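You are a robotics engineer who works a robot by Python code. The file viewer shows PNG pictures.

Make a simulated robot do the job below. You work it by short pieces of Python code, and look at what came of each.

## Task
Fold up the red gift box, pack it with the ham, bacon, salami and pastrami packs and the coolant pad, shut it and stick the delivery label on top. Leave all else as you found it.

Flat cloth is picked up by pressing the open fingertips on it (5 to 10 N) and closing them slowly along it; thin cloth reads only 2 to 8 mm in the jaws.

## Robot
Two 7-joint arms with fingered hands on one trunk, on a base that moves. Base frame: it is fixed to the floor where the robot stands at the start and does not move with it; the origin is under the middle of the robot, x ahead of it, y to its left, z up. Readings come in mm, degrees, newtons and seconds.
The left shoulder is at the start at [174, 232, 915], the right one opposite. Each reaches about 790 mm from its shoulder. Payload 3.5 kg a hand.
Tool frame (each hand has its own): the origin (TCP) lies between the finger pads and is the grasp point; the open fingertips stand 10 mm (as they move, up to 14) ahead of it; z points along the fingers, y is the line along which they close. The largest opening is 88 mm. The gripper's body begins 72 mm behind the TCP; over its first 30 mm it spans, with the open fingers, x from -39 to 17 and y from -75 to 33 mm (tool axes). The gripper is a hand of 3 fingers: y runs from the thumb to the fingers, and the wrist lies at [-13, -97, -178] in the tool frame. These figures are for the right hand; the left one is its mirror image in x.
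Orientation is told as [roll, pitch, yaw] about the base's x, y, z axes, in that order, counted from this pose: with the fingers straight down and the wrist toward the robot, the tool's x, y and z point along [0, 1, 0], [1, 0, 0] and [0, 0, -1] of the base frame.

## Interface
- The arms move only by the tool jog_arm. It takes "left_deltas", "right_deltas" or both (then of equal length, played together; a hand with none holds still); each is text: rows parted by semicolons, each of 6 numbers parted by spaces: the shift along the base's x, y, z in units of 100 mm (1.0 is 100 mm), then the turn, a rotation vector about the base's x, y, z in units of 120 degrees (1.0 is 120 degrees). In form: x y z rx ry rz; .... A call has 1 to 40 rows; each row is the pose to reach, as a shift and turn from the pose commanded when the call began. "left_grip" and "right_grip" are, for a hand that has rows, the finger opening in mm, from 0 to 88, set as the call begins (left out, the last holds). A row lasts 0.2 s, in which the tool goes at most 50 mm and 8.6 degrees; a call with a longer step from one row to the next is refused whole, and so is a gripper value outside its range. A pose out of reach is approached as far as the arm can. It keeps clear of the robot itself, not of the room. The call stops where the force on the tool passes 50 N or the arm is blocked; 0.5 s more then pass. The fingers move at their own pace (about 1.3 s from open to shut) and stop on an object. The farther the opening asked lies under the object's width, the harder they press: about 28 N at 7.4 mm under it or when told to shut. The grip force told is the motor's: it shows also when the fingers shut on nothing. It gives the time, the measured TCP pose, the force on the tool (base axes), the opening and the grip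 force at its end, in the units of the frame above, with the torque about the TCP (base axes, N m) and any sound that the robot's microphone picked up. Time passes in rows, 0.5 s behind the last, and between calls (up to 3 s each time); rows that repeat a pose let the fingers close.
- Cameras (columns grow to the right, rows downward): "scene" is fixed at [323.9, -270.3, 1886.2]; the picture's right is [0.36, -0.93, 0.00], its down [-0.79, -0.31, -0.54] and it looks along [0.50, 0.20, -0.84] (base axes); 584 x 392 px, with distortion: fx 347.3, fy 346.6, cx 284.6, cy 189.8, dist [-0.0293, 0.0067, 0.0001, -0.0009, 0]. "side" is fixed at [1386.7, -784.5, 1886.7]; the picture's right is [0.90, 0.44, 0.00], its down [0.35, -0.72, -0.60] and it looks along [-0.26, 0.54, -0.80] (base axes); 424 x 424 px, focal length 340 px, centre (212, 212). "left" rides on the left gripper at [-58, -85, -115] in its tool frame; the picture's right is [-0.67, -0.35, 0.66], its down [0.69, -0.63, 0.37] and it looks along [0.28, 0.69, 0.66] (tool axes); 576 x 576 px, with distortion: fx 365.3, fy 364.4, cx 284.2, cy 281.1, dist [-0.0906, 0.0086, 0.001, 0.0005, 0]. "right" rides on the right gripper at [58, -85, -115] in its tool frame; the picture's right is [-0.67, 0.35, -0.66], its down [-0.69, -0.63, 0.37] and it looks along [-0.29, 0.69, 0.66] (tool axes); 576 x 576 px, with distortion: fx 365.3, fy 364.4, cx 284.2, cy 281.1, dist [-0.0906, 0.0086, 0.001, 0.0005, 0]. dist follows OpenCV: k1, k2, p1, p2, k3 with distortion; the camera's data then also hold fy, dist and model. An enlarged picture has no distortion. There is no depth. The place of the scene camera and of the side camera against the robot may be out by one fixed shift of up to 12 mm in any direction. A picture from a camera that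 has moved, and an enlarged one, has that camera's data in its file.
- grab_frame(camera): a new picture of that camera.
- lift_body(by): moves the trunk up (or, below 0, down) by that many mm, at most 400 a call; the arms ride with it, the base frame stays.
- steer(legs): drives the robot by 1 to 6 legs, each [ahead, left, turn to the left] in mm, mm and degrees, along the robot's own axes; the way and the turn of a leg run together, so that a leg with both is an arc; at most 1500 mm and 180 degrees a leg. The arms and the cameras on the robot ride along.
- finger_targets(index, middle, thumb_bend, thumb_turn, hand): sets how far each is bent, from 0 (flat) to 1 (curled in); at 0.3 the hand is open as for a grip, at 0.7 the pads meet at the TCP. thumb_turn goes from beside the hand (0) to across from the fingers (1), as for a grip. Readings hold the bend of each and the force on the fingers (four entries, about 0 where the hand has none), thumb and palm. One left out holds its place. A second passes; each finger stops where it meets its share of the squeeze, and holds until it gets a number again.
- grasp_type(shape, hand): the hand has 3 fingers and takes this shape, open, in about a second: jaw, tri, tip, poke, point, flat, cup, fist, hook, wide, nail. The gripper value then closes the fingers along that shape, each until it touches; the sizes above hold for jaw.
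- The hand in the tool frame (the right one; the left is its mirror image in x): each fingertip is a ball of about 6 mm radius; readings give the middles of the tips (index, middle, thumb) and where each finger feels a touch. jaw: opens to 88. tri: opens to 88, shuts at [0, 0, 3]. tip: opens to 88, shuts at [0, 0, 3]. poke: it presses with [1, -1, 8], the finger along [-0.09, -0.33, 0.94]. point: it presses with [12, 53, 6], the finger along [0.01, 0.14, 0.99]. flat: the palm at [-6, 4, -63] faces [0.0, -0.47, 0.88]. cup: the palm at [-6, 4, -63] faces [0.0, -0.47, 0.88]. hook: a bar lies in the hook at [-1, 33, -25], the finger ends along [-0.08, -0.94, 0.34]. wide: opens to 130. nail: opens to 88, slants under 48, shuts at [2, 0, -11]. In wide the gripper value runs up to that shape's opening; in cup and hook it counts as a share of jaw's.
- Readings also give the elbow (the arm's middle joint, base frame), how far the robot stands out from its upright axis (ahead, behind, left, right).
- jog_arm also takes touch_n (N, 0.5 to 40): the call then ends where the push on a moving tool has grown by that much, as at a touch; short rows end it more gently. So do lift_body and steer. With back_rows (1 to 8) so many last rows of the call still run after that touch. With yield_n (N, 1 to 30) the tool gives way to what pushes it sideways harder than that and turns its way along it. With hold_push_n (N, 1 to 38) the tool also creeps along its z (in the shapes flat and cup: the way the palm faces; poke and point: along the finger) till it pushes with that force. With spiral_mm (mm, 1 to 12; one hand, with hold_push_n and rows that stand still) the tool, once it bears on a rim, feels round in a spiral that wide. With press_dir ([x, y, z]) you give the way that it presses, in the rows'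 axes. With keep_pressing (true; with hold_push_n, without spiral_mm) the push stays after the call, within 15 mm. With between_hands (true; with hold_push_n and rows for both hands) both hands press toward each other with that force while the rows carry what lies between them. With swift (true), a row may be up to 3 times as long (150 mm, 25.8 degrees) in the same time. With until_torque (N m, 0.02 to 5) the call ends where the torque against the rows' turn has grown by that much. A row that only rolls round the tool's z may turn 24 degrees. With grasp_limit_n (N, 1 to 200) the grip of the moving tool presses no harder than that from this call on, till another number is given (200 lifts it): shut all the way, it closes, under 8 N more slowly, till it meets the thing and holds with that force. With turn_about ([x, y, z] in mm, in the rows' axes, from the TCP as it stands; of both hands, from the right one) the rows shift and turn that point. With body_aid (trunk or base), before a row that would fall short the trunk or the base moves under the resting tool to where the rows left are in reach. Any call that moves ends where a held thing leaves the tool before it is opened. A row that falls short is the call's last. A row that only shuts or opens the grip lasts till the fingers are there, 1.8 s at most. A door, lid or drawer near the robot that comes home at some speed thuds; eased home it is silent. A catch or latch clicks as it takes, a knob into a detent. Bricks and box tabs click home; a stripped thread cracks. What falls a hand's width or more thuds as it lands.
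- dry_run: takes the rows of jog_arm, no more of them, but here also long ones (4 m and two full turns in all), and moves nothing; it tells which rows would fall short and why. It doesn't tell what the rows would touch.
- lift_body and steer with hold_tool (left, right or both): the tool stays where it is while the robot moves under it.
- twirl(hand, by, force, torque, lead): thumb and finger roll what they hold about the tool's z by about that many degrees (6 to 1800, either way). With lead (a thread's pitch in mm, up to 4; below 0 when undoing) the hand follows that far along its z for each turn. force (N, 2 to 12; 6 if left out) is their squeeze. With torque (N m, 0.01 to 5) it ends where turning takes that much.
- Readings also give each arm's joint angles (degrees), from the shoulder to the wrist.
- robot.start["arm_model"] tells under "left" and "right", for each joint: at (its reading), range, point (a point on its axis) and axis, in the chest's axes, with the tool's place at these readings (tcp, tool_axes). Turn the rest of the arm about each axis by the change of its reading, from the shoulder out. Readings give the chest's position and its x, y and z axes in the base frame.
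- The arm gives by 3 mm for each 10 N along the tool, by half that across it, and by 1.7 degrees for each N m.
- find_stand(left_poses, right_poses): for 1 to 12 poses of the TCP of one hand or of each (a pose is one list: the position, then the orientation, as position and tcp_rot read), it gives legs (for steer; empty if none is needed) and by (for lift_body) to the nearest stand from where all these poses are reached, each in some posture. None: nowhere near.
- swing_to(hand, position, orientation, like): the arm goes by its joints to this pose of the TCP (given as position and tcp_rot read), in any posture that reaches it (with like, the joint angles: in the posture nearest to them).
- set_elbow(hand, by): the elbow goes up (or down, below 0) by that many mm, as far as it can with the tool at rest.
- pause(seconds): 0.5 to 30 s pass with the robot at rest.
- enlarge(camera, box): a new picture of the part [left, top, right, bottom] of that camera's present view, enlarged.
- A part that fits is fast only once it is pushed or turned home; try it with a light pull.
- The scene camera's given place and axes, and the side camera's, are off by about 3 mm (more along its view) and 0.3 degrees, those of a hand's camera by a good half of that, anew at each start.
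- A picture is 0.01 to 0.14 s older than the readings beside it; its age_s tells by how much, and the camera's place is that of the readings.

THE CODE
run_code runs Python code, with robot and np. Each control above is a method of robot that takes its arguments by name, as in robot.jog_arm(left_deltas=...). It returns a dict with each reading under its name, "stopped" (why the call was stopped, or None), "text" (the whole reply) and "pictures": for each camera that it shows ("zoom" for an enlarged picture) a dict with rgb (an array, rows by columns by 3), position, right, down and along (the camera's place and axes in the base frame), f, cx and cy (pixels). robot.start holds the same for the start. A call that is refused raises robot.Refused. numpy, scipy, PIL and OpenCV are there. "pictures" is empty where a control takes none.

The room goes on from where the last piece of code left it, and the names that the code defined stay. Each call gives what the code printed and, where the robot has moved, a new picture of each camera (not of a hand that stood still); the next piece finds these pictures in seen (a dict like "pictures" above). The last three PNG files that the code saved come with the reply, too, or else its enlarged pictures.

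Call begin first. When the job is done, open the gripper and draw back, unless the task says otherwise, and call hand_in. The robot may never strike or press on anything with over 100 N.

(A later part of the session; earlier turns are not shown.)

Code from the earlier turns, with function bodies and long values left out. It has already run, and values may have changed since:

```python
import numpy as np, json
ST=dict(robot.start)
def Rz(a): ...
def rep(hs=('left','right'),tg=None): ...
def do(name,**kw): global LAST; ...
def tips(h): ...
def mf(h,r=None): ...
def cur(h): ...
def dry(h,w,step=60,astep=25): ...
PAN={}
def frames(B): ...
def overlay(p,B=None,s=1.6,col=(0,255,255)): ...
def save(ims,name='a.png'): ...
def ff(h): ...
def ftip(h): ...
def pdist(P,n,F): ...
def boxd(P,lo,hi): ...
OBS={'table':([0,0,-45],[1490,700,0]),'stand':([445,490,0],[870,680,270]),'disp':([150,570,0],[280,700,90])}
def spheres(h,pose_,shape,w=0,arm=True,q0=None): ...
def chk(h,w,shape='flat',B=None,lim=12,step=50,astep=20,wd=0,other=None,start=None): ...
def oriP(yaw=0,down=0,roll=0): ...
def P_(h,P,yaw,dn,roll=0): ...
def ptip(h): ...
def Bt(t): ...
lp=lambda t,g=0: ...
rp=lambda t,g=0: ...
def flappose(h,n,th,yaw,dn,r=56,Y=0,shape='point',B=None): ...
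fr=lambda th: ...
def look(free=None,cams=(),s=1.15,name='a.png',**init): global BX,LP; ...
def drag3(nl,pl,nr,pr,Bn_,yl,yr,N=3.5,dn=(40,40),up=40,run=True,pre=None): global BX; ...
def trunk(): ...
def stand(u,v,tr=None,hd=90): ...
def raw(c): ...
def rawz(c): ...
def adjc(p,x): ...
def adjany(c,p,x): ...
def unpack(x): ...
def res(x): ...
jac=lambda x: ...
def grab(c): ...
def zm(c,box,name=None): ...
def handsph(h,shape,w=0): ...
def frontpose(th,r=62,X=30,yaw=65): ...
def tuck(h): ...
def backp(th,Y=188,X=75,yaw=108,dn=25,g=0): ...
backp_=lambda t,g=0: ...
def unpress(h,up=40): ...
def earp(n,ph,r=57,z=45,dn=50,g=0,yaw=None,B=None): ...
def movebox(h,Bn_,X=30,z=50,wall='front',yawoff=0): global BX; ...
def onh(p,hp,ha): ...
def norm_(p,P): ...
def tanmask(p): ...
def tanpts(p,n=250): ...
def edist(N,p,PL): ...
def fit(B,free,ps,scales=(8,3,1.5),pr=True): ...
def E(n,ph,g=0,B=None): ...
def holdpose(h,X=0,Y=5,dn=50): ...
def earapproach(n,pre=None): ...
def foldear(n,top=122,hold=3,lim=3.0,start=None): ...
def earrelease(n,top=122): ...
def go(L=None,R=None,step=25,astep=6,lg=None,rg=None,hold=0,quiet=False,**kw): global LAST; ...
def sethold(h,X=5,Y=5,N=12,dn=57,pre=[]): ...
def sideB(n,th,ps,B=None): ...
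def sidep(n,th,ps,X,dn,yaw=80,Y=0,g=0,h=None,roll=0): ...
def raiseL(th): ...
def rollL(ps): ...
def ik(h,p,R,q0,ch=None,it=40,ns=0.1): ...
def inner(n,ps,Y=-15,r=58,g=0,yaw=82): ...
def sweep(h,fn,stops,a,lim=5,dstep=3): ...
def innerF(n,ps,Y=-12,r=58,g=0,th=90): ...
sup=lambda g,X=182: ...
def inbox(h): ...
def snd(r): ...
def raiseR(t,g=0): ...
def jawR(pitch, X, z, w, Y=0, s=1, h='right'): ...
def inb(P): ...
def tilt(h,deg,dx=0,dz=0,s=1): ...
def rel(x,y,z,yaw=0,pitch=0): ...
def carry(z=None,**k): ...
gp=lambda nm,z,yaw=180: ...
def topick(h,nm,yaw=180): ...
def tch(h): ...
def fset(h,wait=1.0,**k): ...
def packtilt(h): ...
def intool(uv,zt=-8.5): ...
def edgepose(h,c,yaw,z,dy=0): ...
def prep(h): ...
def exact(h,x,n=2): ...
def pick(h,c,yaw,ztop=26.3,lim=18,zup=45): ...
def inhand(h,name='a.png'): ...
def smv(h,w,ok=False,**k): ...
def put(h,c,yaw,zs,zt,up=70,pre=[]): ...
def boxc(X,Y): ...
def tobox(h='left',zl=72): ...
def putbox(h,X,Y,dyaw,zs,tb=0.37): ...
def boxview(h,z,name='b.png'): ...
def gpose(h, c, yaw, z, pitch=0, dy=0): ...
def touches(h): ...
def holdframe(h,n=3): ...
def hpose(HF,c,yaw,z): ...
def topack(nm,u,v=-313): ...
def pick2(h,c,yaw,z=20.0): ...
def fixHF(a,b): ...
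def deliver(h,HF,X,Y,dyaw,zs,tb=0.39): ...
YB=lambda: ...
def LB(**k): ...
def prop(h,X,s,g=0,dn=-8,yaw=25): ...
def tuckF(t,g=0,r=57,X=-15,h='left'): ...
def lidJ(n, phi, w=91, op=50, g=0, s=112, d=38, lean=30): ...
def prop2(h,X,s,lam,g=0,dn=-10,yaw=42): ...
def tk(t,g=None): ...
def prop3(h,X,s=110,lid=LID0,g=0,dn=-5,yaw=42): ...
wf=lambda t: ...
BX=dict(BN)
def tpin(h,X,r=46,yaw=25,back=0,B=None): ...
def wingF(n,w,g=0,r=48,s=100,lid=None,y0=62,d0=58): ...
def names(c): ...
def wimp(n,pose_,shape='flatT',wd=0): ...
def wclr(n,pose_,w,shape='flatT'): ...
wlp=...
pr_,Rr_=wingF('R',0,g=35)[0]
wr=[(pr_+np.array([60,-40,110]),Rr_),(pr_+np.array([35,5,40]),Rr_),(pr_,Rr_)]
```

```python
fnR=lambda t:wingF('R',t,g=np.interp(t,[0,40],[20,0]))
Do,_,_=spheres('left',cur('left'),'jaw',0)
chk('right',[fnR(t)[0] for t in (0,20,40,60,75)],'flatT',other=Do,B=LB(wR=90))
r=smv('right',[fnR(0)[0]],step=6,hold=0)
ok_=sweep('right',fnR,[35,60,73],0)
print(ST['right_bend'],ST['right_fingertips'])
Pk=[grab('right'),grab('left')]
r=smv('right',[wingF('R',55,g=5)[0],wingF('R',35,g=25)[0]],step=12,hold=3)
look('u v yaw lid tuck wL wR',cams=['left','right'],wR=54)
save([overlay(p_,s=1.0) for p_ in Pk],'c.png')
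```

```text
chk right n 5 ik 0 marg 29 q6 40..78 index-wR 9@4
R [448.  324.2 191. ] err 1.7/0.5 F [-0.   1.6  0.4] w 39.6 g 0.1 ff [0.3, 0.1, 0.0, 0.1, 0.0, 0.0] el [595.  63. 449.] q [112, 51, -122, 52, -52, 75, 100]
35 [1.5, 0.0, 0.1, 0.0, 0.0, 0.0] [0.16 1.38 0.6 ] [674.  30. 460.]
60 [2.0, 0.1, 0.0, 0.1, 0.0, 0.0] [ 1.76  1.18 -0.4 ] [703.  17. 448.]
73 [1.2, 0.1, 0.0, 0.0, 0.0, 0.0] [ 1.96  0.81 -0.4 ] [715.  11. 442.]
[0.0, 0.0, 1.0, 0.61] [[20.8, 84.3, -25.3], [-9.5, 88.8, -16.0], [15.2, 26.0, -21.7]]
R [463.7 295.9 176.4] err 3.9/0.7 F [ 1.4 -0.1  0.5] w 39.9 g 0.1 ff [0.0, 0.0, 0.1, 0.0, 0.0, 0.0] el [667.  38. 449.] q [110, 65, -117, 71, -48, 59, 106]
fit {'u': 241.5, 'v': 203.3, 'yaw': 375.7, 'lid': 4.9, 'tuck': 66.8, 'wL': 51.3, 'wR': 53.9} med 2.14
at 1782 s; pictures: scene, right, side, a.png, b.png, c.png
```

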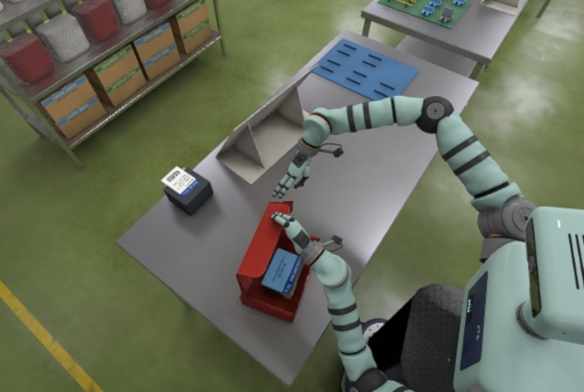

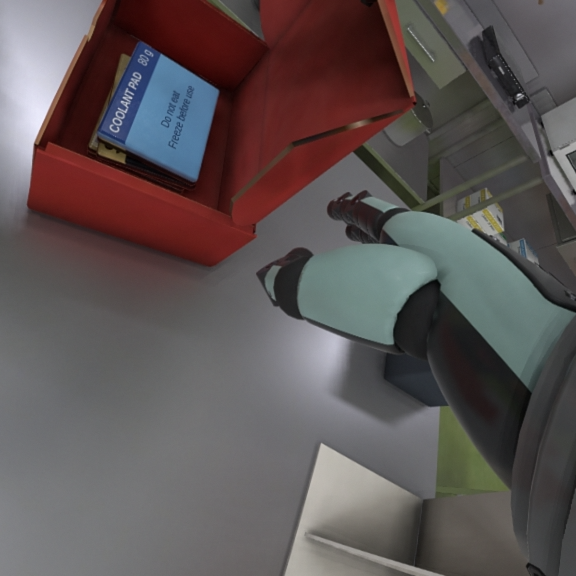

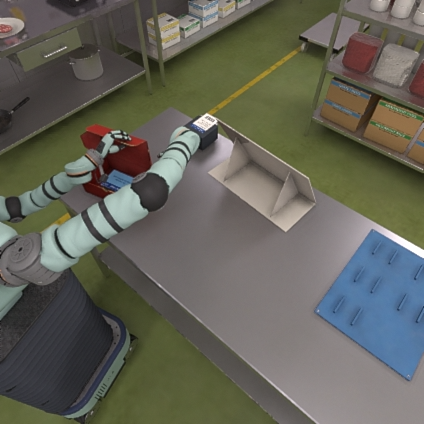

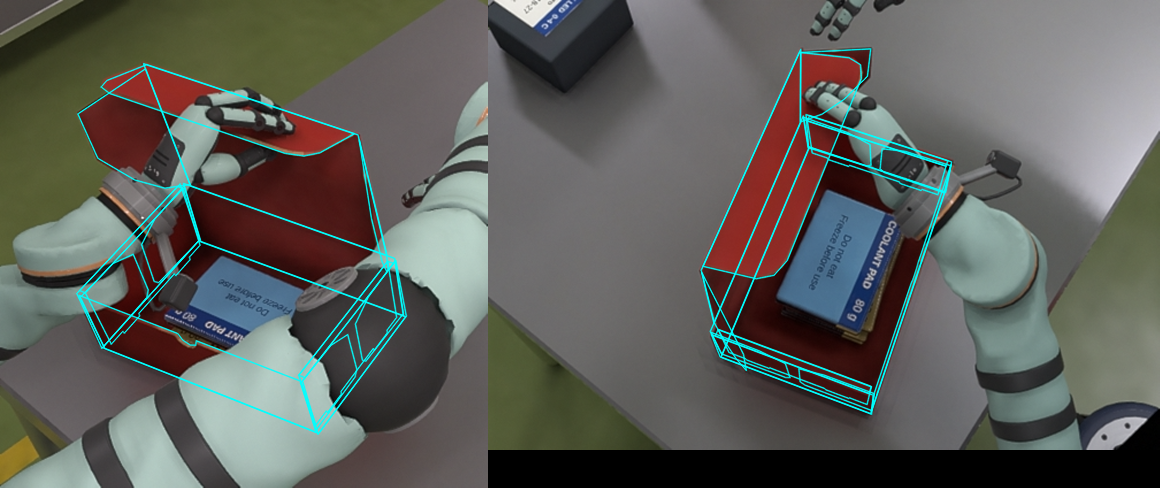

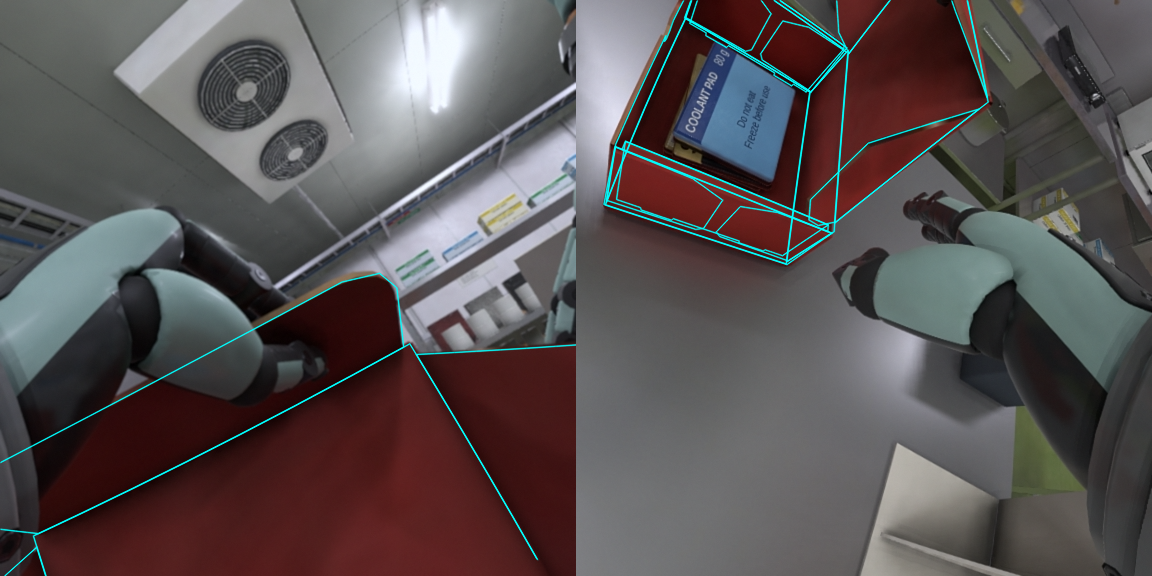

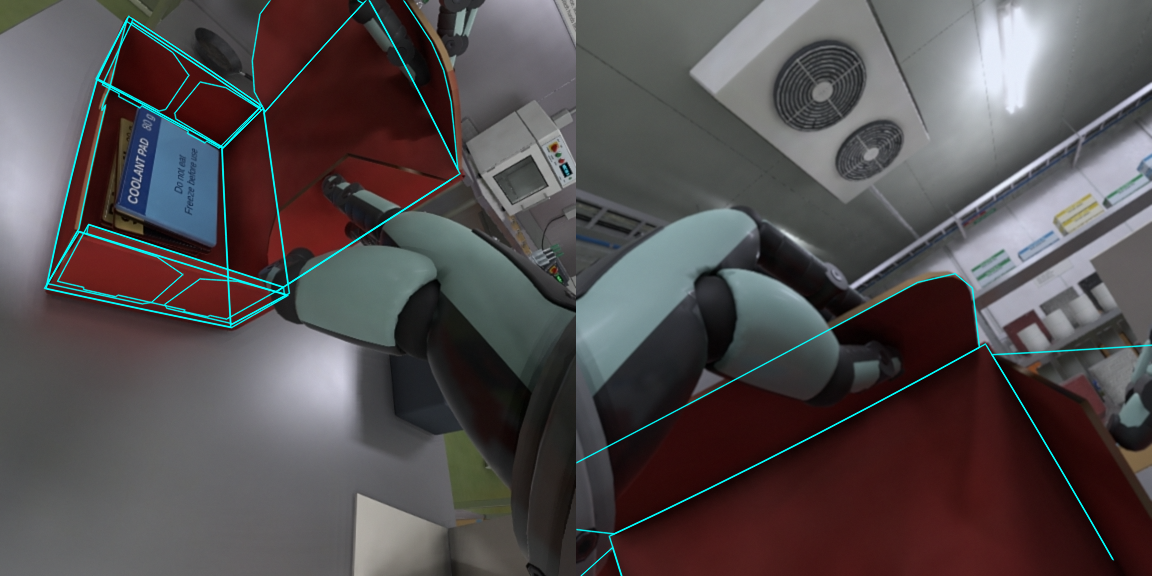

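```python
pr_,Rr_=cur('right');r=smv('right',[(pr_+np.array([45,0,80]),Rr_)])
do('grasp_type',shape='jaw',hand='right')
r=smv('left',[cur('left')],hold=5,lg=36,grasp_limit_n=200)
do('pause',seconds=0.5)
BX['tuck']=65
w_=[tpin('left',62,back=60),tpin('left',-60,back=110,yaw=35)]
chk('left',w_,'jaw',wd=36);assert dry('left',w_)
r=smv('left',w_[:1],step=15);r=smv('left',w_[1:],hold=1)
look('u v yaw lid tuck wL wR',cams=['left','right'])
print(PAN['wR'],PAN['tuck'],PAN['lid'],PAN['front'],PAN['back'])
```

```text
R [511.  297.4 257.1] err 2.5/0.4 F [ 0.1 -0.3  0. ] w 40.3 g 0.0 ff [0.0, 0.0, 0.0, 0.0, 0.0, 0.0] el [681.  16. 481.] q [119, 70, -121, 66, -49, 74, 98]
L [291.8 254.9 251.4] err 0.8/0.3 F [ 0.3 -0.5 -0.4] w 34.2 g 0.0 ff [0.0, 0.0, 0.0, 0.0, 0.0, 0.1] el [ 110. -157.  105.] q [45, -4, -32, 92, -39, -41, 77]
chk left n 6 ik 0 marg 13 q6 -49..-36 
dry left 5 every row is in reach
L [281.  195.6 271.2] err 0.9/0.5 F [ 0.6 -0.5  0.6] w 34.2 g 0.1 ff [0.1, 0.0, 0.1, 0.1, 0.0, 0.0] el [  45. -155.  105.] q [46, 10, -43, 109, -30, -58, 86]
L [136.3 123.1 283.3] err 2.7/0.4 F [ 0.1 -0.6  0.3] w 34.2 g 0.0 ff [0.0, 0.0, 0.0, 0.1, 0.0, 0.0] el [-107. -260.  128.] q [31, 41, -29, 131, -15, -39, 89]
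fit {'u': 242.3, 'v': 203.5, 'yaw': 375.8, 'lid': 4.9, 'tuck': 64.3, 'wL': 51.9, 'wR': 54.5} med 1.29
('lid', (111.5, 157), (0, -1), [(111.5, 159), (135, 165), (158, 187), (181, 226), (181, 281), (111.5, 305)]) ('lid', (0, 311), (1, 0), [(-108, 311), (108, 311), (108, 363), (102, 377), (88, 383), (-88, 383), (-102, 377), (-108, 363)]) ('back', (0, 157), (1, 0), [(-111.5, 157), (111.5, 157), (111.5, 311), (-111.5, 311)]) ('base', (0, -79), (-1, 0), [(-120, -79), (-120, -156), (-10, -156), (-7, -148), (0, -145), (7, -148), (10, -156), (120, -156), (120, -79)]) ('base', (0, 79), (1, 0), [(-120, 79), (120, 79), (120, 157), (-120, 157)])
at 1791 s; pictures: scene, right, left, side, a.png, b.png
```

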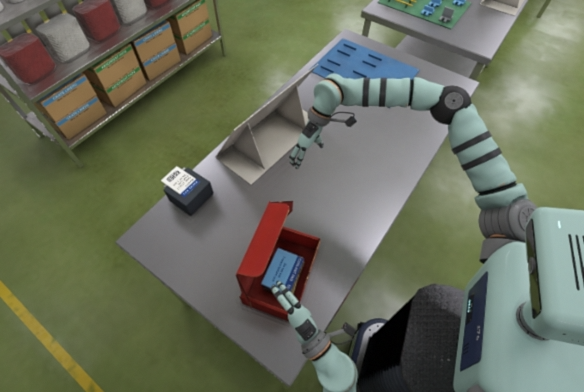

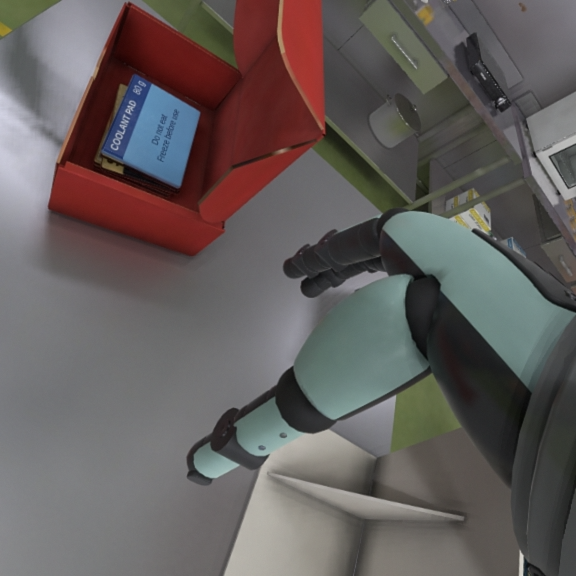

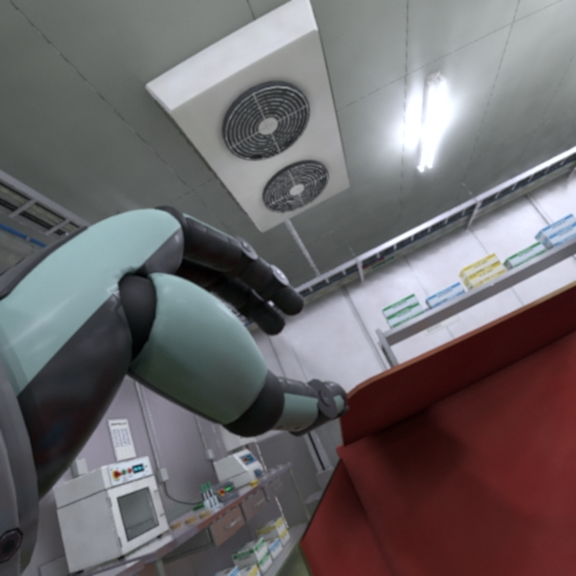

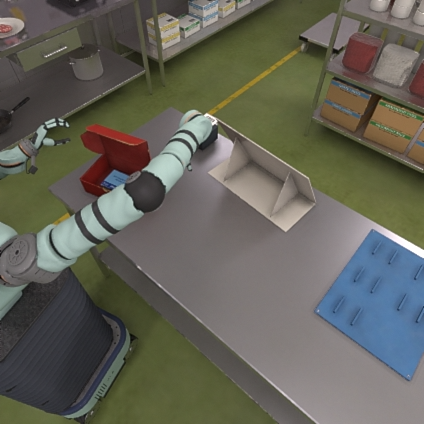

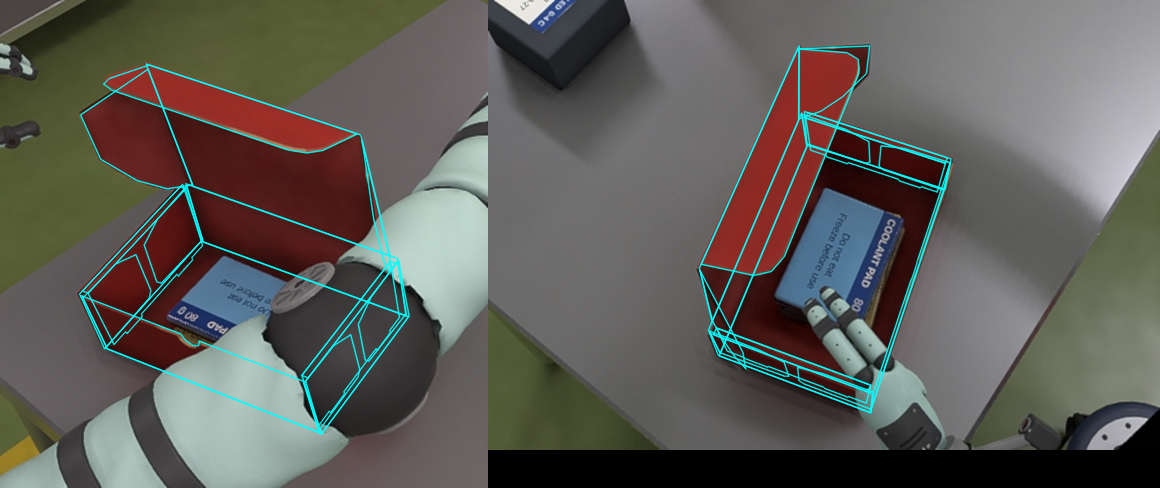

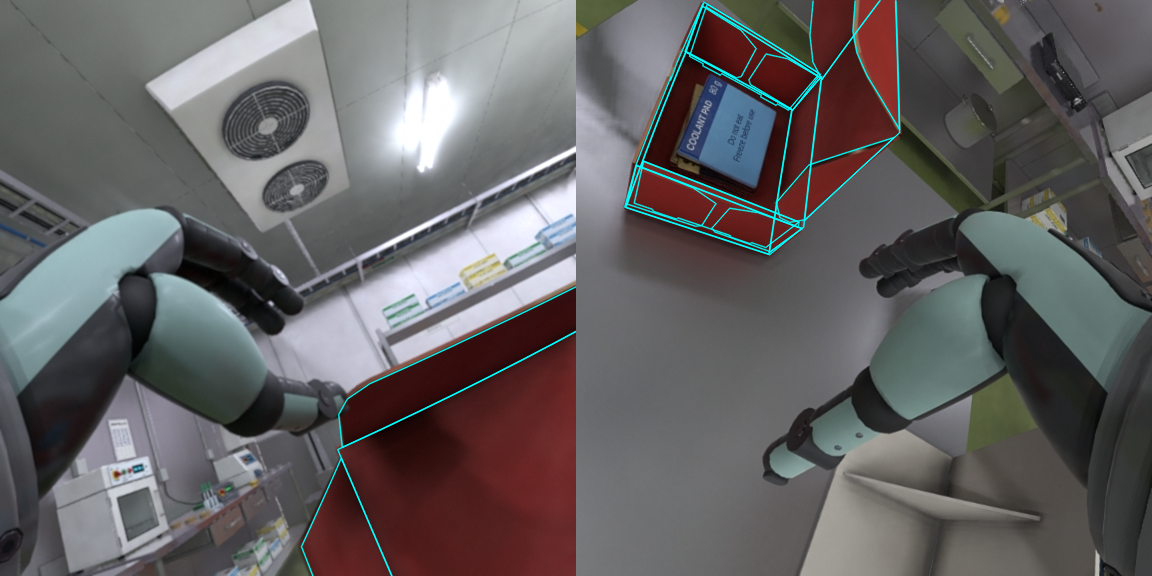

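```python
def clr(h,pose_,B,shape='jaw',wd=50,lim=10,pans=None):
    D,_,_=spheres(h,pose_,shape,wd,arm=False);Fq=frames(B);o=[]
    for k,S in D.items():
        for n in (pans or PAN):
            d=(pdist(S[:,:3],n,Fq)-S[:,3]).min()
            if d<lim:o.append((d,k,n))
        for n,ob in OBS.items():
            d=(boxd(S[:,:3],*ob)-S[:,3]).min()
            if d<lim:o.append((d,k,n))
    return ' '.join('%s-%s %.1f'%(k,n,d) for d,k,n in sorted(o))
PH0=180-BX['back']-BX['lid'];print(PH0)
for n_,h_ in (('R','right'),('L','left')):
    for (ph,w_,g_) in ((PH0,53,6),(PH0,53,0),(PH0,70,0),(PH0,91,0),(70,91,0),(50,91,0),(35,91,0)):
        po,Bq=lidJ(n_,ph,w=w_,g=g_);print(n_,round(ph),w_,g_,po[0].round(),clr(h_,po,Bq))
print(handsph('right','jaw',50)['thumb'].round(1),handsph('right','jaw',50)['index'].round(1),handsph('right','jaw',50)['middle'].round(1))
```

```text
87.39999999999999
R 87 53 6 [338. 308. 193.] index-lid 2.7 thumb-wR 6.7
R 87 53 0 [334. 302. 193.] index-lid -3.4 thumb-wR 0.7 middle-lid 6.9
R 87 70 0 [330. 297. 193.] index-lid -3.1 thumb-wR 0.7 middle-lid 6.3
R 87 91 0 [321. 291. 192.] index-lid -2.8 thumb-wR 0.7 middle-lid 5.7 index-tuck 9.6
R 70 91 0 [329. 259. 182.] index-lid -2.8 thumb-wR 0.7 middle-lid 5.7 index-tuck 9.6
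R 50 91 0 [338. 229. 158.] index-lid -2.8 thumb-wR 0.7 middle-lid 5.7 index-tuck 9.6
R 35 91 0 [343. 212. 133.] index-lid -2.8 thumb-wR 0.7 middle-lid 5.7 index-tuck 9.6
L 87 53 6 [106. 242. 193.] index-lid 2.7 thumb-wL 6.7
L 87 53 0 [113. 239. 193.] index-lid -3.4 thumb-wL 0.7 middle-lid 6.9
L 87 70 0 [119. 237. 193.] index-lid -3.1 thumb-wL 0.7 middle-lid 6.3
L 87 91 0 [130. 237. 192.] index-lid -2.8 thumb-wL 0.7 middle-lid 5.7 index-tuck 9.6
L 70 91 0 [139. 205. 182.] index-lid -2.8 thumb-wL 0.7 middle-lid 5.7 index-tuck 9.6
L 50 91 0 [147. 175. 158.] index-lid -2.8 thumb-wL 0.7 middle-lid 5.7 index-tuck 9.6
L 35 91 0 [152. 158. 133.] index-lid -2.8 thumb-wL 0.7 middle-lid 5.7 index-tuck 9.6
[[  5.  -25.4 -78.   13. ]
 [  4.5 -27.3 -70.2  12.2]
 [  4.  -29.2 -62.4  11.5]
 [  3.5 -31.1 -54.5  10.8]
 [  3.  -33.  -46.7  10. ]
 [  3.  -33.  -46.7   9. ]
 [  2.5 -32.8 -39.2   8.7]
 [  2.  -32.7 -31.7   8.3]
 [  1.5 -32.6 -24.2   8. ]
 [  1.  -32.5 -16.7   7.6]
 [  0.5 -31.9  -7.4   7. ]
 [  0.  -31.4   1.9   6.3]] [[  9.   24.9 -71.6   8.5]
 [  8.6  26.5 -64.    8.4]
 [  8.2  28.1 -56.5   8.2]
 [  7.8  29.8 -49.    8.1]
 [  7.4  31.4 -41.5   7.9]
 [  7.   33.1 -34.    7.8]
 [  6.7  32.7 -26.7   7.5]
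 [  6.3  32.4 -19.5   7.3]
 [  6.   32.  -12.3   7. ]
 [  5.5  31.2  -4.9   6.7]
 [  5.   30.4   2.4   6.3]] [[-11.   25.9 -70.6   8.5]
 [-10.8  27.7 -62.8   8.4]
 [-10.6  29.5 -55.1   8.2]
 [-10.4  31.4 -47.4   8.1]
 [-10.2  33.2 -39.7   7.9]
 [-10.   35.1 -32.    7.8]
 [ -9.5  34.  -21.6   7.4]
 [ -9.   33.  -11.3   7. ]
 [ -9.   32.2  -3.9   6.7]
 [ -9.   31.4   3.4   6.3]]
at 1791 s; pictures: none, as the robot has not moved
```

```python
def gaps(h,pose_,B,pt,pf,shape='jaw',wd=50):
    D,_,_=spheres(h,pose_,shape,wd,arm=False);Fq=frames(B)
    S=D['thumb'];a=(pdist(S[:,:3],pt,Fq)-S[:,3]).min();S=np.vstack([D['index'],D['middle']]);b=(pdist(S[:,:3],pf,Fq)-S[:,3]).min();return a,b
def lidK(n,phi,w=91,gt=0,gf=0,op=50,d=42,s=112,lean=30):
    h='right' if n=='R' else 'left';(p_,R_),Bq=lidJ(n,phi,w=w,op=op,g=gt,s=s,d=d,lean=lean);Fq=frames(Bq);N=np.array([-Fq['w'+n][0][:,2],-Fq['lid'][0][:,2]])
    p_=p_+np.linalg.pinv(N)@np.array([3,6.])
    for _ in range(3):
        a,b=gaps(h,(p_,R_),Bq,'w'+n,'lid',wd=op);p_=p_+np.linalg.pinv(N)@np.array([max(gt,0.5)-a,max(gf,0.5)-b])
    p_=p_+np.linalg.pinv(N)@np.array([min(gt-0.5,0),min(gf-0.5,0)])
    return (p_,R_),Bq
AP={}
for n_,h_,sg_ in (('R','right',1),('L','left',-1)):
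    for (ph,w_,g_,gf_) in ((PH0,53,8,6),(PH0,53,0,1),(PH0,70,0,1),(PH0,91,0,0),(35,91,0,0)):
        po,Bq=lidK(n_,ph,w_,g_,gf_);Rl_,tl_=frames(Bq)['lid'];tp_=po[0]+np.array([[5,30.4,2.4],[0,-31.4,2]])*[sg_,1,1]@po[1].T
        print(n_,round(ph),w_,g_,po[0].round(),clr(h_,po,Bq),((tp_-tl_)@Rl_).round().tolist())
    po,_=lidK(n_,PH0,53,8,6);out_=Rz(BX['yaw'])@np.array([sg_*0.7,0.5,0.5])
    AP[h_]=[(po[0]+out_*70+np.array([0,0,45.]),po[1]),(po[0]+out_*30,po[1]),po]
    seq_=[lidK(n_,PH0,w_)[0] for w_ in (53,70,91)]+[lidK(n_,ph)[0] for ph in (75,60,45,35)]
    if h_=='left': AP[h_]=[(np.array([30,150,330.]),po[1])]+AP[h_]
    chk(h_,AP[h_],'jaw',wd=50);dry(h_,AP[h_]+seq_)
```

```text
R 87 53 8 [342. 310. 193.] index-lid 6.0 thumb-wR 8.0 [[98.0, 271.0, -14.0], [148.0, 269.0, 22.0]]
R 87 53 0 [333. 304. 193.] thumb-wR -0.0 index-lid 1.0 [[87.0, 271.0, -9.0], [139.0, 269.0, 24.0]]
R 87 70 0 [330. 299. 193.] thumb-wR -0.0 index-lid 1.0 middle-lid 9.8 [[86.0, 271.0, -9.0], [132.0, 269.0, 33.0]]
R 87 91 0 [322. 292. 192.] index-lid -0.0 thumb-wR 0.0 middle-lid 7.6 [[79.0, 271.0, -8.0], [119.0, 269.0, 40.0]]
R 35 91 0 [345. 213. 134.] index-lid -0.0 thumb-wR 0.0 middle-lid 7.6 [[79.0, 271.0, -8.0], [119.0, 269.0, 40.0]]
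chk right n 6 ik 40 marg 9 q6 87..110 index-lid 6@5; thumb-wR 9@5; index-wR 12@5
dry right 13 right hand would fall short: row 2, 3, 4, 5 (row 2: the arm is stretched; short by 9.0 mm and 2.0 degrees; another posture of the arm reaches the last pose; with body_aid the robot looks for a place from which the rows are in reach)
L 87 53 8 [102. 242. 193.] index-lid 6.0 thumb-wL 8.0 [[-98.0, 271.0, -14.0], [-148.0, 269.0, 22.0]]
L 87 53 0 [112. 242. 193.] thumb-wL -0.0 index-lid 1.0 [[-87.0, 271.0, -9.0], [-139.0, 269.0, 24.0]]
L 87 70 0 [117. 239. 193.] thumb-wL 0.0 index-lid 1.0 middle-lid 9.8 [[-86.0, 271.0, -9.0], [-132.0, 269.0, 33.0]]
L 87 91 0 [128. 237. 192.] thumb-wL -0.0 index-lid 0.0 middle-lid 7.6 [[-79.0, 271.0, -8.0], [-119.0, 269.0, 40.0]]
L 35 91 0 [150. 158. 134.] index-lid -0.0 thumb-wL 0.0 middle-lid 7.6 [[-79.0, 271.0, -8.0], [-119.0, 269.0, 40.0]]
chk left n 10 ik 17 marg 3 q6 -104..-3 index-lid 6@9; thumb-wL 7@9; index-wL 12@9
dry left 17 left hand would fall short: row 7 (row 7: the arm is stretched; short by 22.0 mm and 0.0 degrees; another posture of the arm reaches the last pose; with body_aid the robot looks for a place from which the rows are in reach)
at 1791 s; pictures: scene, side
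```

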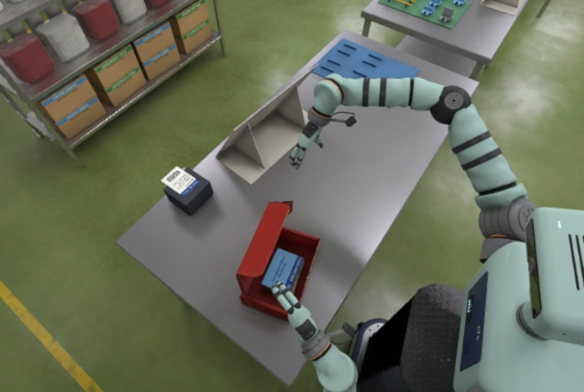

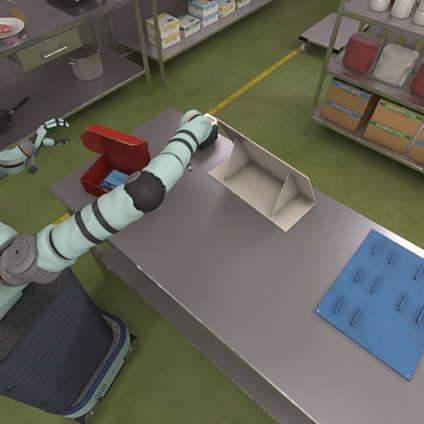

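```python
for ln in (22,15,8):
  for n_,h_,sg_ in (('R','right',1),('L','left',-1)):
    for (ph,w_,g_,gf_) in ((PH0,53,8,6),(PH0,91,0,0),(35,91,0,0)):
        po,Bq=lidK(n_,ph,w_,g_,gf_,lean=ln);print(ln,n_,round(ph),w_,g_,po[0].round(),clr(h_,po,Bq,lim=14))
    po,_=lidK(n_,PH0,53,8,6,lean=ln);out_=Rz(BX['yaw'])@np.array([sg_*0.6,0.3,0])
    AP[h_]=[(po[0]+out_*50+np.array([0,0,70.]),po[1]),(po[0]+out_*10+np.array([0,0,30.]),po[1]),po]
    seq_=[lidK(n_,PH0,w_,lean=ln)[0] for w_ in (53,70,91)]+[lidK(n_,ph,lean=ln)[0] for ph in (75,60,45,35)]
    if h_=='left': AP[h_]=[(np.array([30,150,330.]),po[1])]+AP[h_]
    chk(h_,AP[h_],'jaw',wd=50);dry(h_,AP[h_]+seq_)
```

```text
22 R 87 53 8 [341. 310. 193.] index-lid 6.0 thumb-wR 8.0 index-wR 11.9
22 R 87 91 0 [322. 292. 193.] index-lid -0.0 thumb-wR 0.0 index-tuck 7.6 middle-lid 8.2 thumb-tuck 12.7
22 R 35 91 0 [344. 213. 134.] index-lid -0.0 thumb-wR -0.0 index-tuck 7.6 middle-lid 8.2 thumb-tuck 12.7
chk right n 5 ik 0 marg 11 q6 74..100 index-lid 6@4; thumb-wR 9@4; index-wR 12@4
dry right 12 every row is in reach
22 L 87 53 8 [102. 242. 193.] index-lid 6.0 thumb-wL 8.0 index-wL 11.9
22 L 87 91 0 [128. 237. 193.] thumb-wL -0.0 index-lid 0.0 index-tuck 7.6 middle-lid 8.2 thumb-tuck 12.7
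22 L 35 91 0 [151. 158. 134.] index-lid 0.0 thumb-wL 0.0 index-tuck 7.6 middle-lid 8.2 thumb-tuck 12.7
chk left n 9 ik 0 marg 10 q6 -90..-14 index-lid 6@8; thumb-wL 7@8; index-wL 12@8
dry left 16 every row is in reach
15 R 87 53 8 [341. 310. 193.] index-lid 6.0 thumb-wR 8.0 index-wR 12.0 index-tuck 12.1
15 R 87 91 0 [322. 292. 193.] index-lid -0.0 thumb-wR 0.0 index-tuck 4.6 thumb-tuck 7.3 middle-lid 8.6
15 R 35 91 0 [344. 213. 134.] index-lid -0.0 thumb-wR 0.0 index-tuck 4.6 thumb-tuck 7.3 middle-lid 8.6
chk right n 5 ik 0 marg 33 q6 63..80 index-lid 6@4; thumb-wR 9@4
dry right 12 every row is in reach
15 L 87 53 8 [102. 242. 193.] index-lid 6.0 thumb-wL 8.0 index-wL 12.0 index-tuck 12.1
15 L 87 91 0 [128. 237. 193.] thumb-wL 0.0 index-lid 0.0 index-tuck 4.6 thumb-tuck 7.3 middle-lid 8.6
15 L 35 91 0 [151. 158. 134.] index-lid -0.0 thumb-wL 0.0 index-tuck 4.6 thumb-tuck 7.3 middle-lid 8.6
chk left n 9 ik 0 marg 15 q6 -83..-20 index-lid 6@8; thumb-wL 7@8
dry left 16 every row is in reach
8 R 87 53 8 [341. 310. 193.] index-lid 6.0 thumb-wR 8.0 index-tuck 8.0 index-wR 12.1
8 R 87 91 0 [322. 292. 193.] index-lid -0.0 thumb-wR 0.0 thumb-tuck 1.3 index-tuck 1.6 middle-lid 8.9 middle-tuck 12.7
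8 R 35 91 0 [344. 212. 134.] index-lid -0.0 thumb-wR 0.0 thumb-tuck 1.3 index-tuck 1.6 middle-lid 8.9 middle-tuck 12.7
chk right n 5 ik 0 marg 32 q6 54..72 index-lid 6@4; index-tuck 8@4; thumb-wR 9@4
dry right 12 every row is in reach
8 L 87 53 8 [103. 242. 193.] index-lid 6.0 thumb-wL 8.0 index-tuck 8.0 index-wL 12.1
8 L 87 91 0 [128. 237. 193.] index-lid -0.0 thumb-wL 0.0 thumb-tuck 1.3 index-tuck 1.6 middle-lid 8.9 middle-tuck 12.7
8 L 35 91 0 [151. 158. 134.] index-lid -0.0 thumb-wL 0.0 thumb-tuck 1.3 index-tuck 1.6 middle-lid 8.9 middle-tuck 12.7
chk left n 9 ik 0 marg 14 q6 -77..-26 index-lid 6@8; thumb-wL 7@8; index-tuck 8@8
dry left 15 every row is in reach
at 1791 s; pictures: scene, side
```

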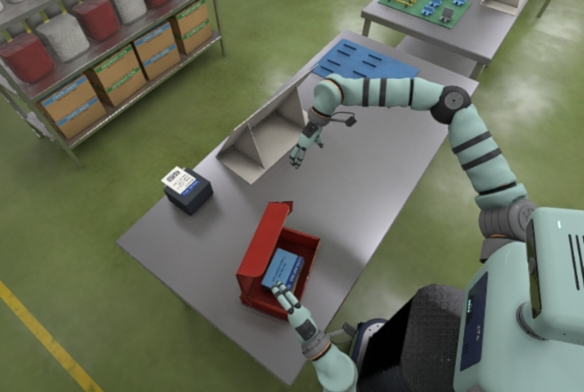

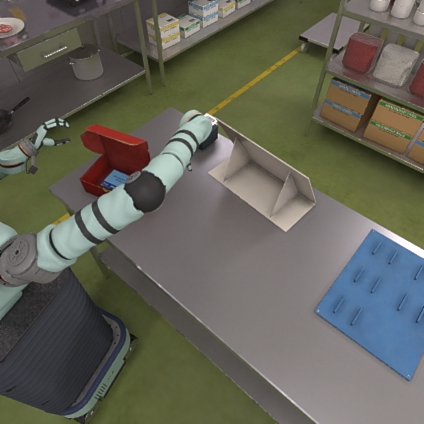

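```python
LN=21
for n_,h_,sg_ in (('R','right',1),('L','left',-1)):
    po,_=lidK(n_,PH0,53,8,6,lean=LN);out_=Rz(BX['yaw'])@np.array([sg_*0.6,0.3,0])
    AP[h_]=[(po[0]+out_*50+np.array([0,0,70.]),po[1]),(po[0]+out_*10+np.array([0,0,30.]),po[1]),po]
    if h_=='left': AP[h_]=[(np.array([30,150,330.]),po[1])]+AP[h_]
r=smv('right',AP['right'][:1],rg=50);r=smv('left',AP['left'][:2],lg=50,hold=2)
look('u v yaw lid tuck wL wR',cams=['left','right'])
print(ST['left_fingertips'],ST['right_fingertips'])
```

```text
R [364.9 331.6 259.3] err 4.1/0.5 F [ 0.4 -0.5  0.2] w 49.6 g 0.1 ff [0.0, 0.1, 0.0, 0.1, 0.0, 0.0] el [550.  70. 415.] q [107, 42, -113, 28, -38, 90, 105]
L [ 68.  246.8 265.6] err 3.3/0.1 F [0.5 0.3 0.4] w 49.5 g 0.1 ff [0.0, 0.0, 0.0, 0.0, 0.0, 0.0] el [-64. -88. 381.] q [95, 43, -64, 47, 144, -84, 3]
fit {'u': 242.6, 'v': 203.7, 'yaw': 376.0, 'lid': 5.0, 'tuck': 62.9, 'wL': 52.5, 'wR': 54.0} med 1.82
[[-5.5, 31.0, 3.1], [9.1, 31.7, 3.2], [-0.6, -32.7, 3.5]] [[4.7, 29.8, 3.4], [-8.6, 30.9, 2.6], [0.0, -31.0, 3.0]]
at 1798 s; pictures: scene, right, left, side, a.png, b.png
```

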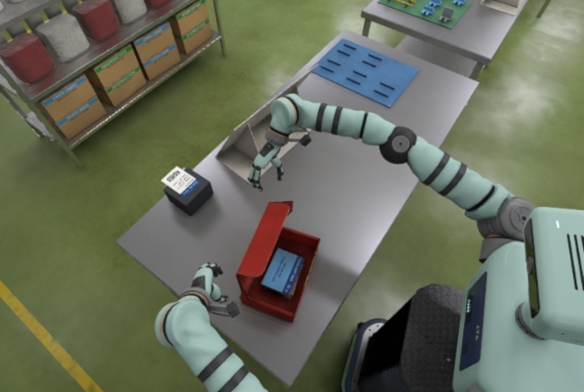

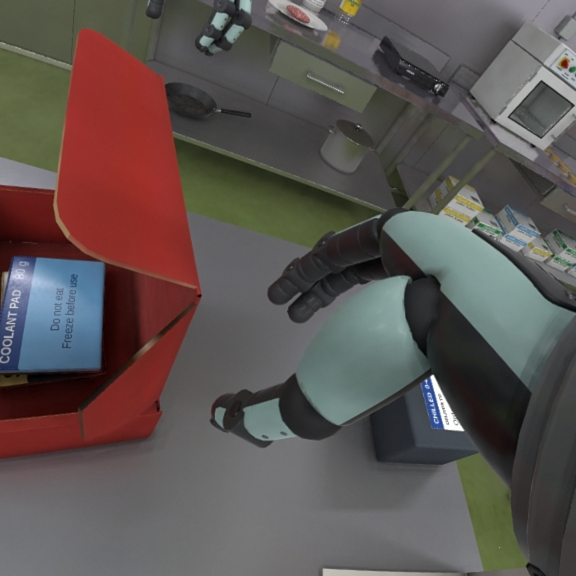

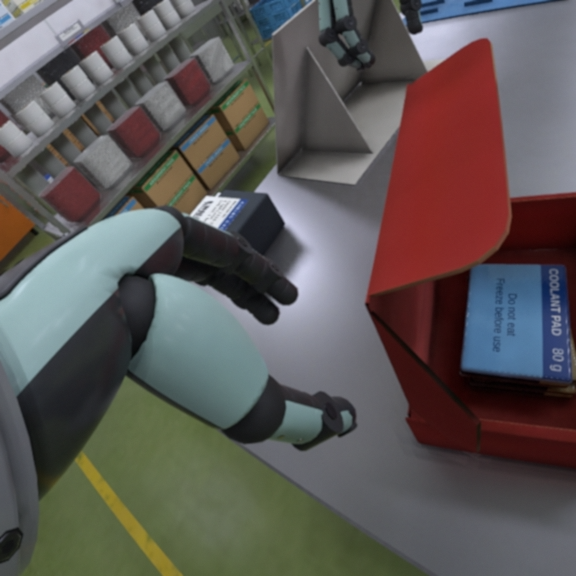

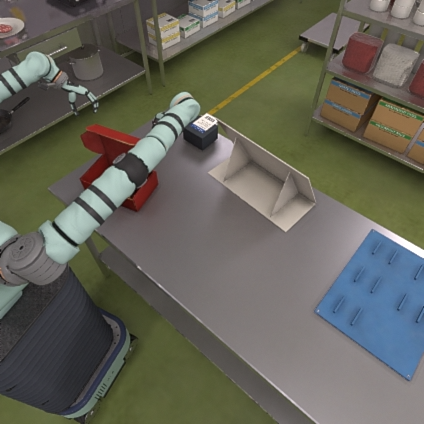

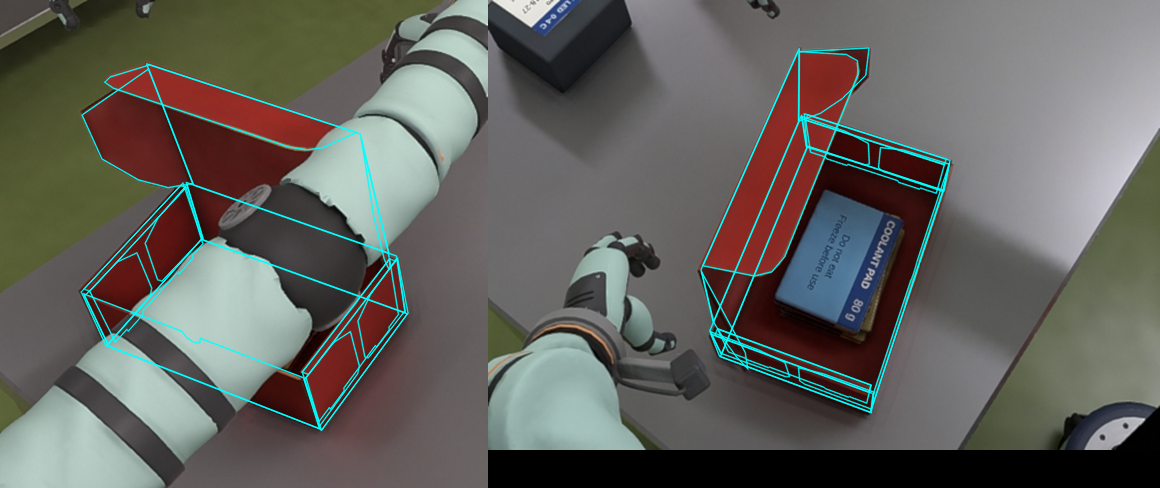

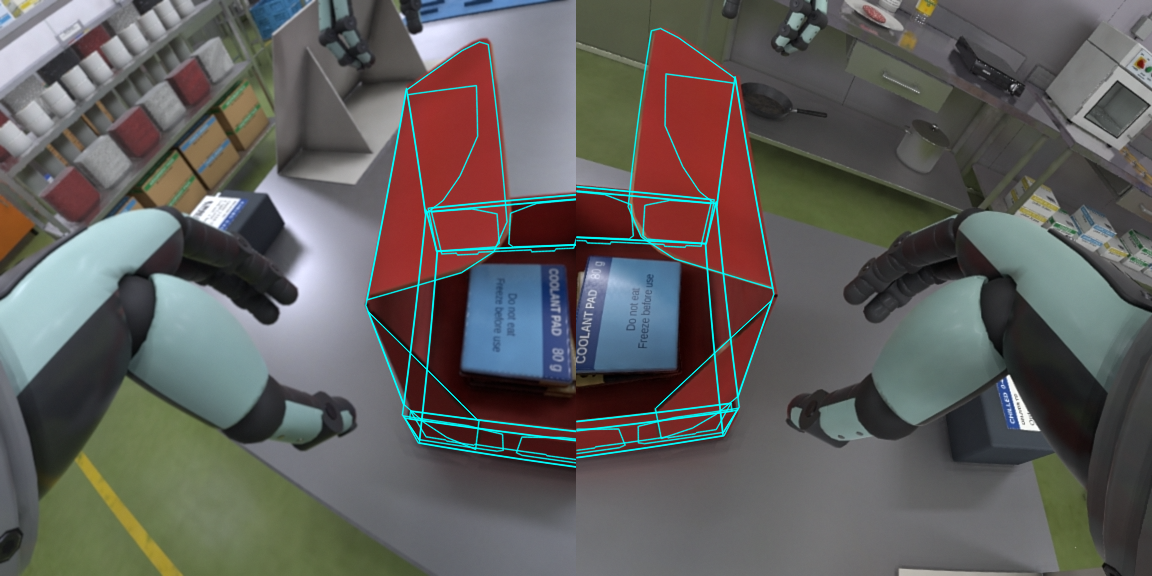

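```python
BX.update(u=242.4,v=203.7,yaw=375.9,tuck=64)
PH0=180-BX['back']-BX['lid']
def both(seq,**kw):
    L_=[lidK('L',*a,lean=LN)[0] for a in seq];R_=[lidK('R',*a,lean=LN)[0] for a in seq]
    k=dict(step=14,astep=6,hold=1,quiet=True);k.update(kw)
    r=go(L=L_,R=R_,**k)
    print(np.round(seq[-1],1),'L',ff('left'),mf('left'),'R',ff('right'),mf('right'),snd(r),r['stopped'] or '');return r
w_={}
for n_,h_,sg_ in (('R','right',1),('L','left',-1)):
    po,_=lidK(n_,PH0,53,8,6,lean=LN);out_=Rz(BX['yaw'])@np.array([sg_*0.6,0.3,0]);w_[h_]=[(po[0]+out_*10+np.array([0,0,30.]),po[1]),po]
go(L=w_['left'],R=w_['right'],step=12,hold=2)
both([(PH0,53,4,4),(PH0,54,0,2)],hold=1)
both([(PH0,w,0,2) for w in (58,62,66,70)])
both([(PH0,w,0,1) for w in (74,78,82)])
look('u v yaw lid tuck wL wR',cams=['left','right'],wL=82,wR=82)
```

```text
L [103.3 240.4 191.4] err 2.6/0.2 F [-0.8  0.1 -0.2] w 49.5 g 0.1 ff [0.0, 0.0, 0.0, 0.0, 0.0, 0.1] el [-70. -87. 342.] q [88, 42, -65, 57, 135, -72, 3]
R [344.1 309.5 195.7] err 3.9/0.5 F [ 0.2 -0.8  0.3] w 49.6 g 0.1 ff [0.1, 0.1, 0.0, 0.0, 0.1, 0.0] el [580.  72. 409.] q [104, 47, -110, 48, -36, 70, 114]
[87.3 54.   0.   2. ] L [0.1, 0.0, 0.0, 0.0, 0.8, 0.1] [-0.63  0.46 -0.1 ] R [0.0, 0.2, 0.0, 0.0, 0.0, 0.0] [0.31 0.39 0.  ] [] 
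[87.3 70.   0.   2. ] L [0.1, 0.0, 0.0, 0.1, 1.9, 0.0] [-2.13 -0.55 -0.6 ] R [0.1, 0.0, 0.0, 0.1, 1.3, 0.1] [ 0.92  0.85 -0.9 ] [] 
[87.3 82.   0.   1. ] L [0.1, 0.0, 0.0, 0.0, 2.8, 0.1] [-3.01 -0.36 -0.5 ] R [0.1, 0.1, 0.0, 0.0, 2.4, 0.0] [ 2.15  1.69 -1.7 ] [] 
fit {'u': 242.0, 'v': 203.7, 'yaw': 375.9, 'lid': 8.3, 'tuck': 63.2, 'wL': 78.4, 'wR': 76.7} med 1.90
at 1805 s; pictures: scene, right, left, side, a.png, b.png
```

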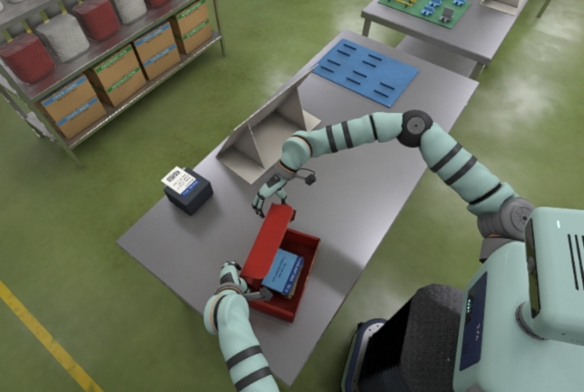

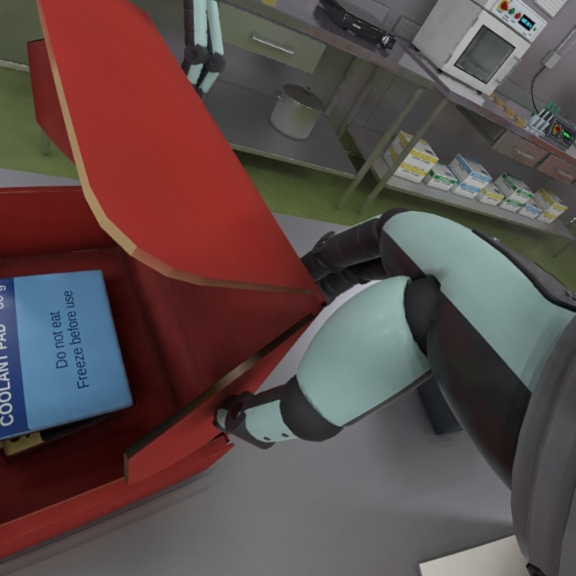

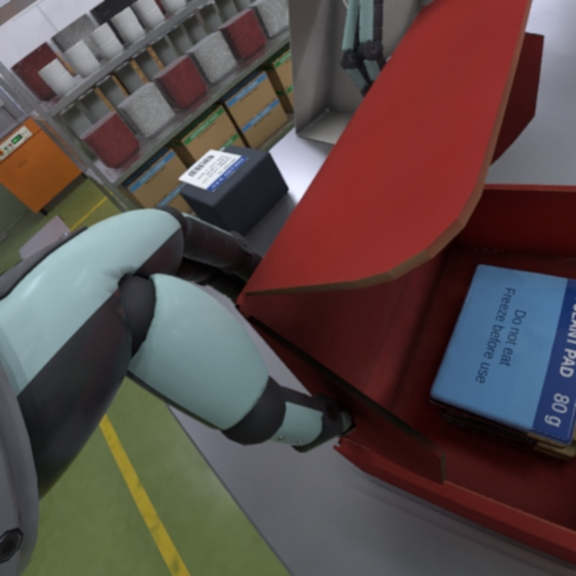

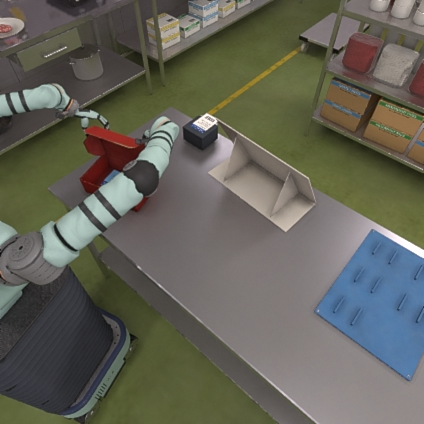

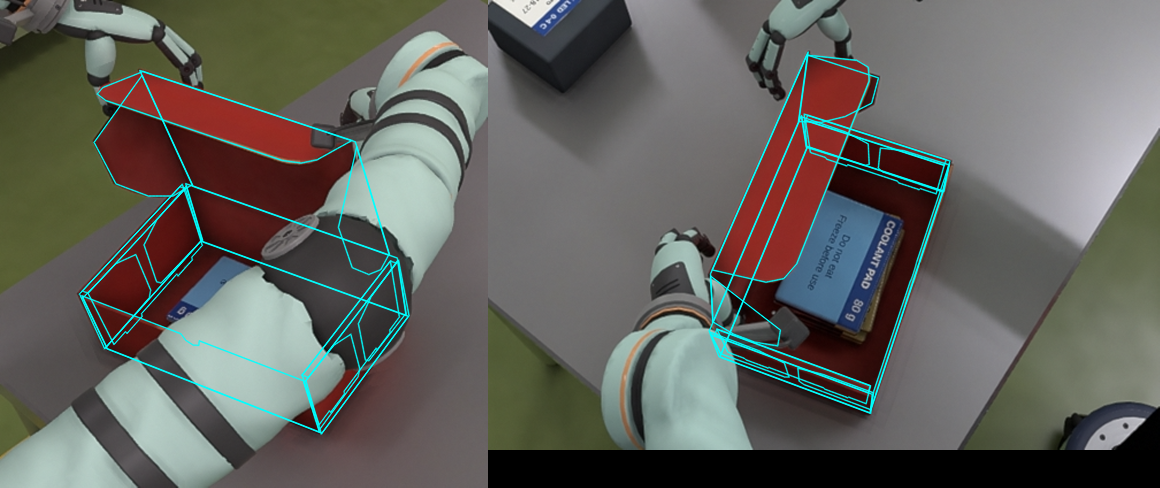

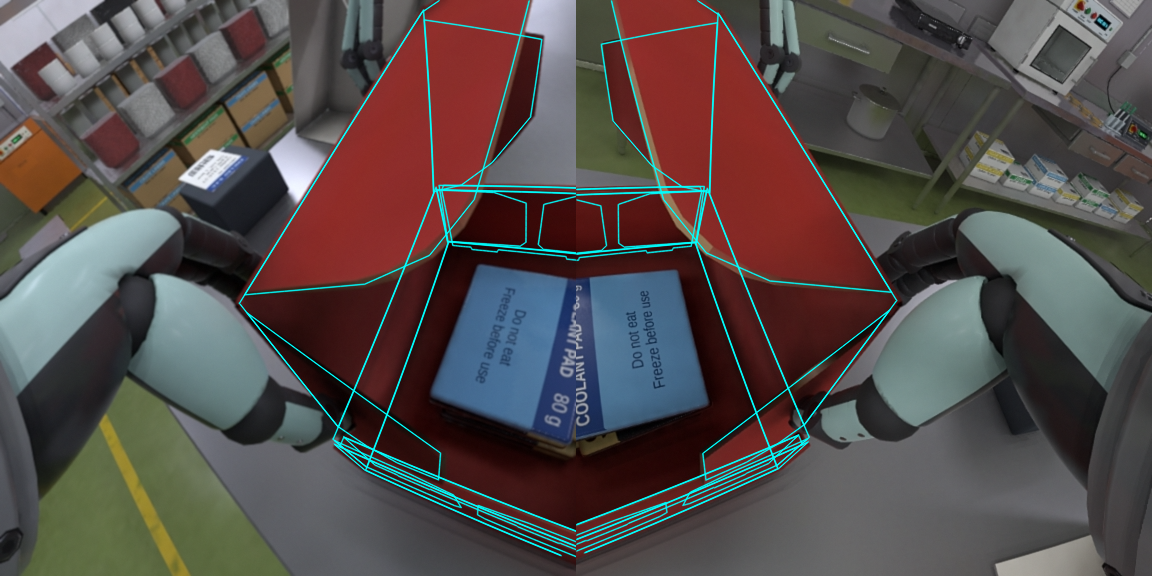

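```python
both([(PH0+0.5,w,0,1) for w in (86,90,94)],hold=2)
look('u v yaw lid tuck wL wR',cams=['left','right'],wL=90,wR=90)
print(inb(tips('left')).round(1),inb(tips('right')).round(1))
```

```text
[87.8 94.   0.   1. ] L [0.1, 0.0, 0.0, 0.0, 3.3, 0.0] [-2.76 -0.2  -1.78] R [0.1, 0.0, 0.0, 0.1, 3.1, 0.0] [3.29 1.97 0.34] [] 
fit {'u': 241.2, 'v': 203.6, 'yaw': 376.1, 'lid': 8.2, 'tuck': 63.0, 'wL': 92.6, 'wR': 89.9} med 2.28
[[ -75.8   87.9  191.2]
 [ -86.4   96.5  186.2]
 [-117.    40.   187.9]] [[ 79.   86.  190.6]
 [ 88.8  94.4 186.9]
 [118.3  38.7 187. ]]
at 1806 s; pictures: scene, right, left, side, a.png, b.png
```

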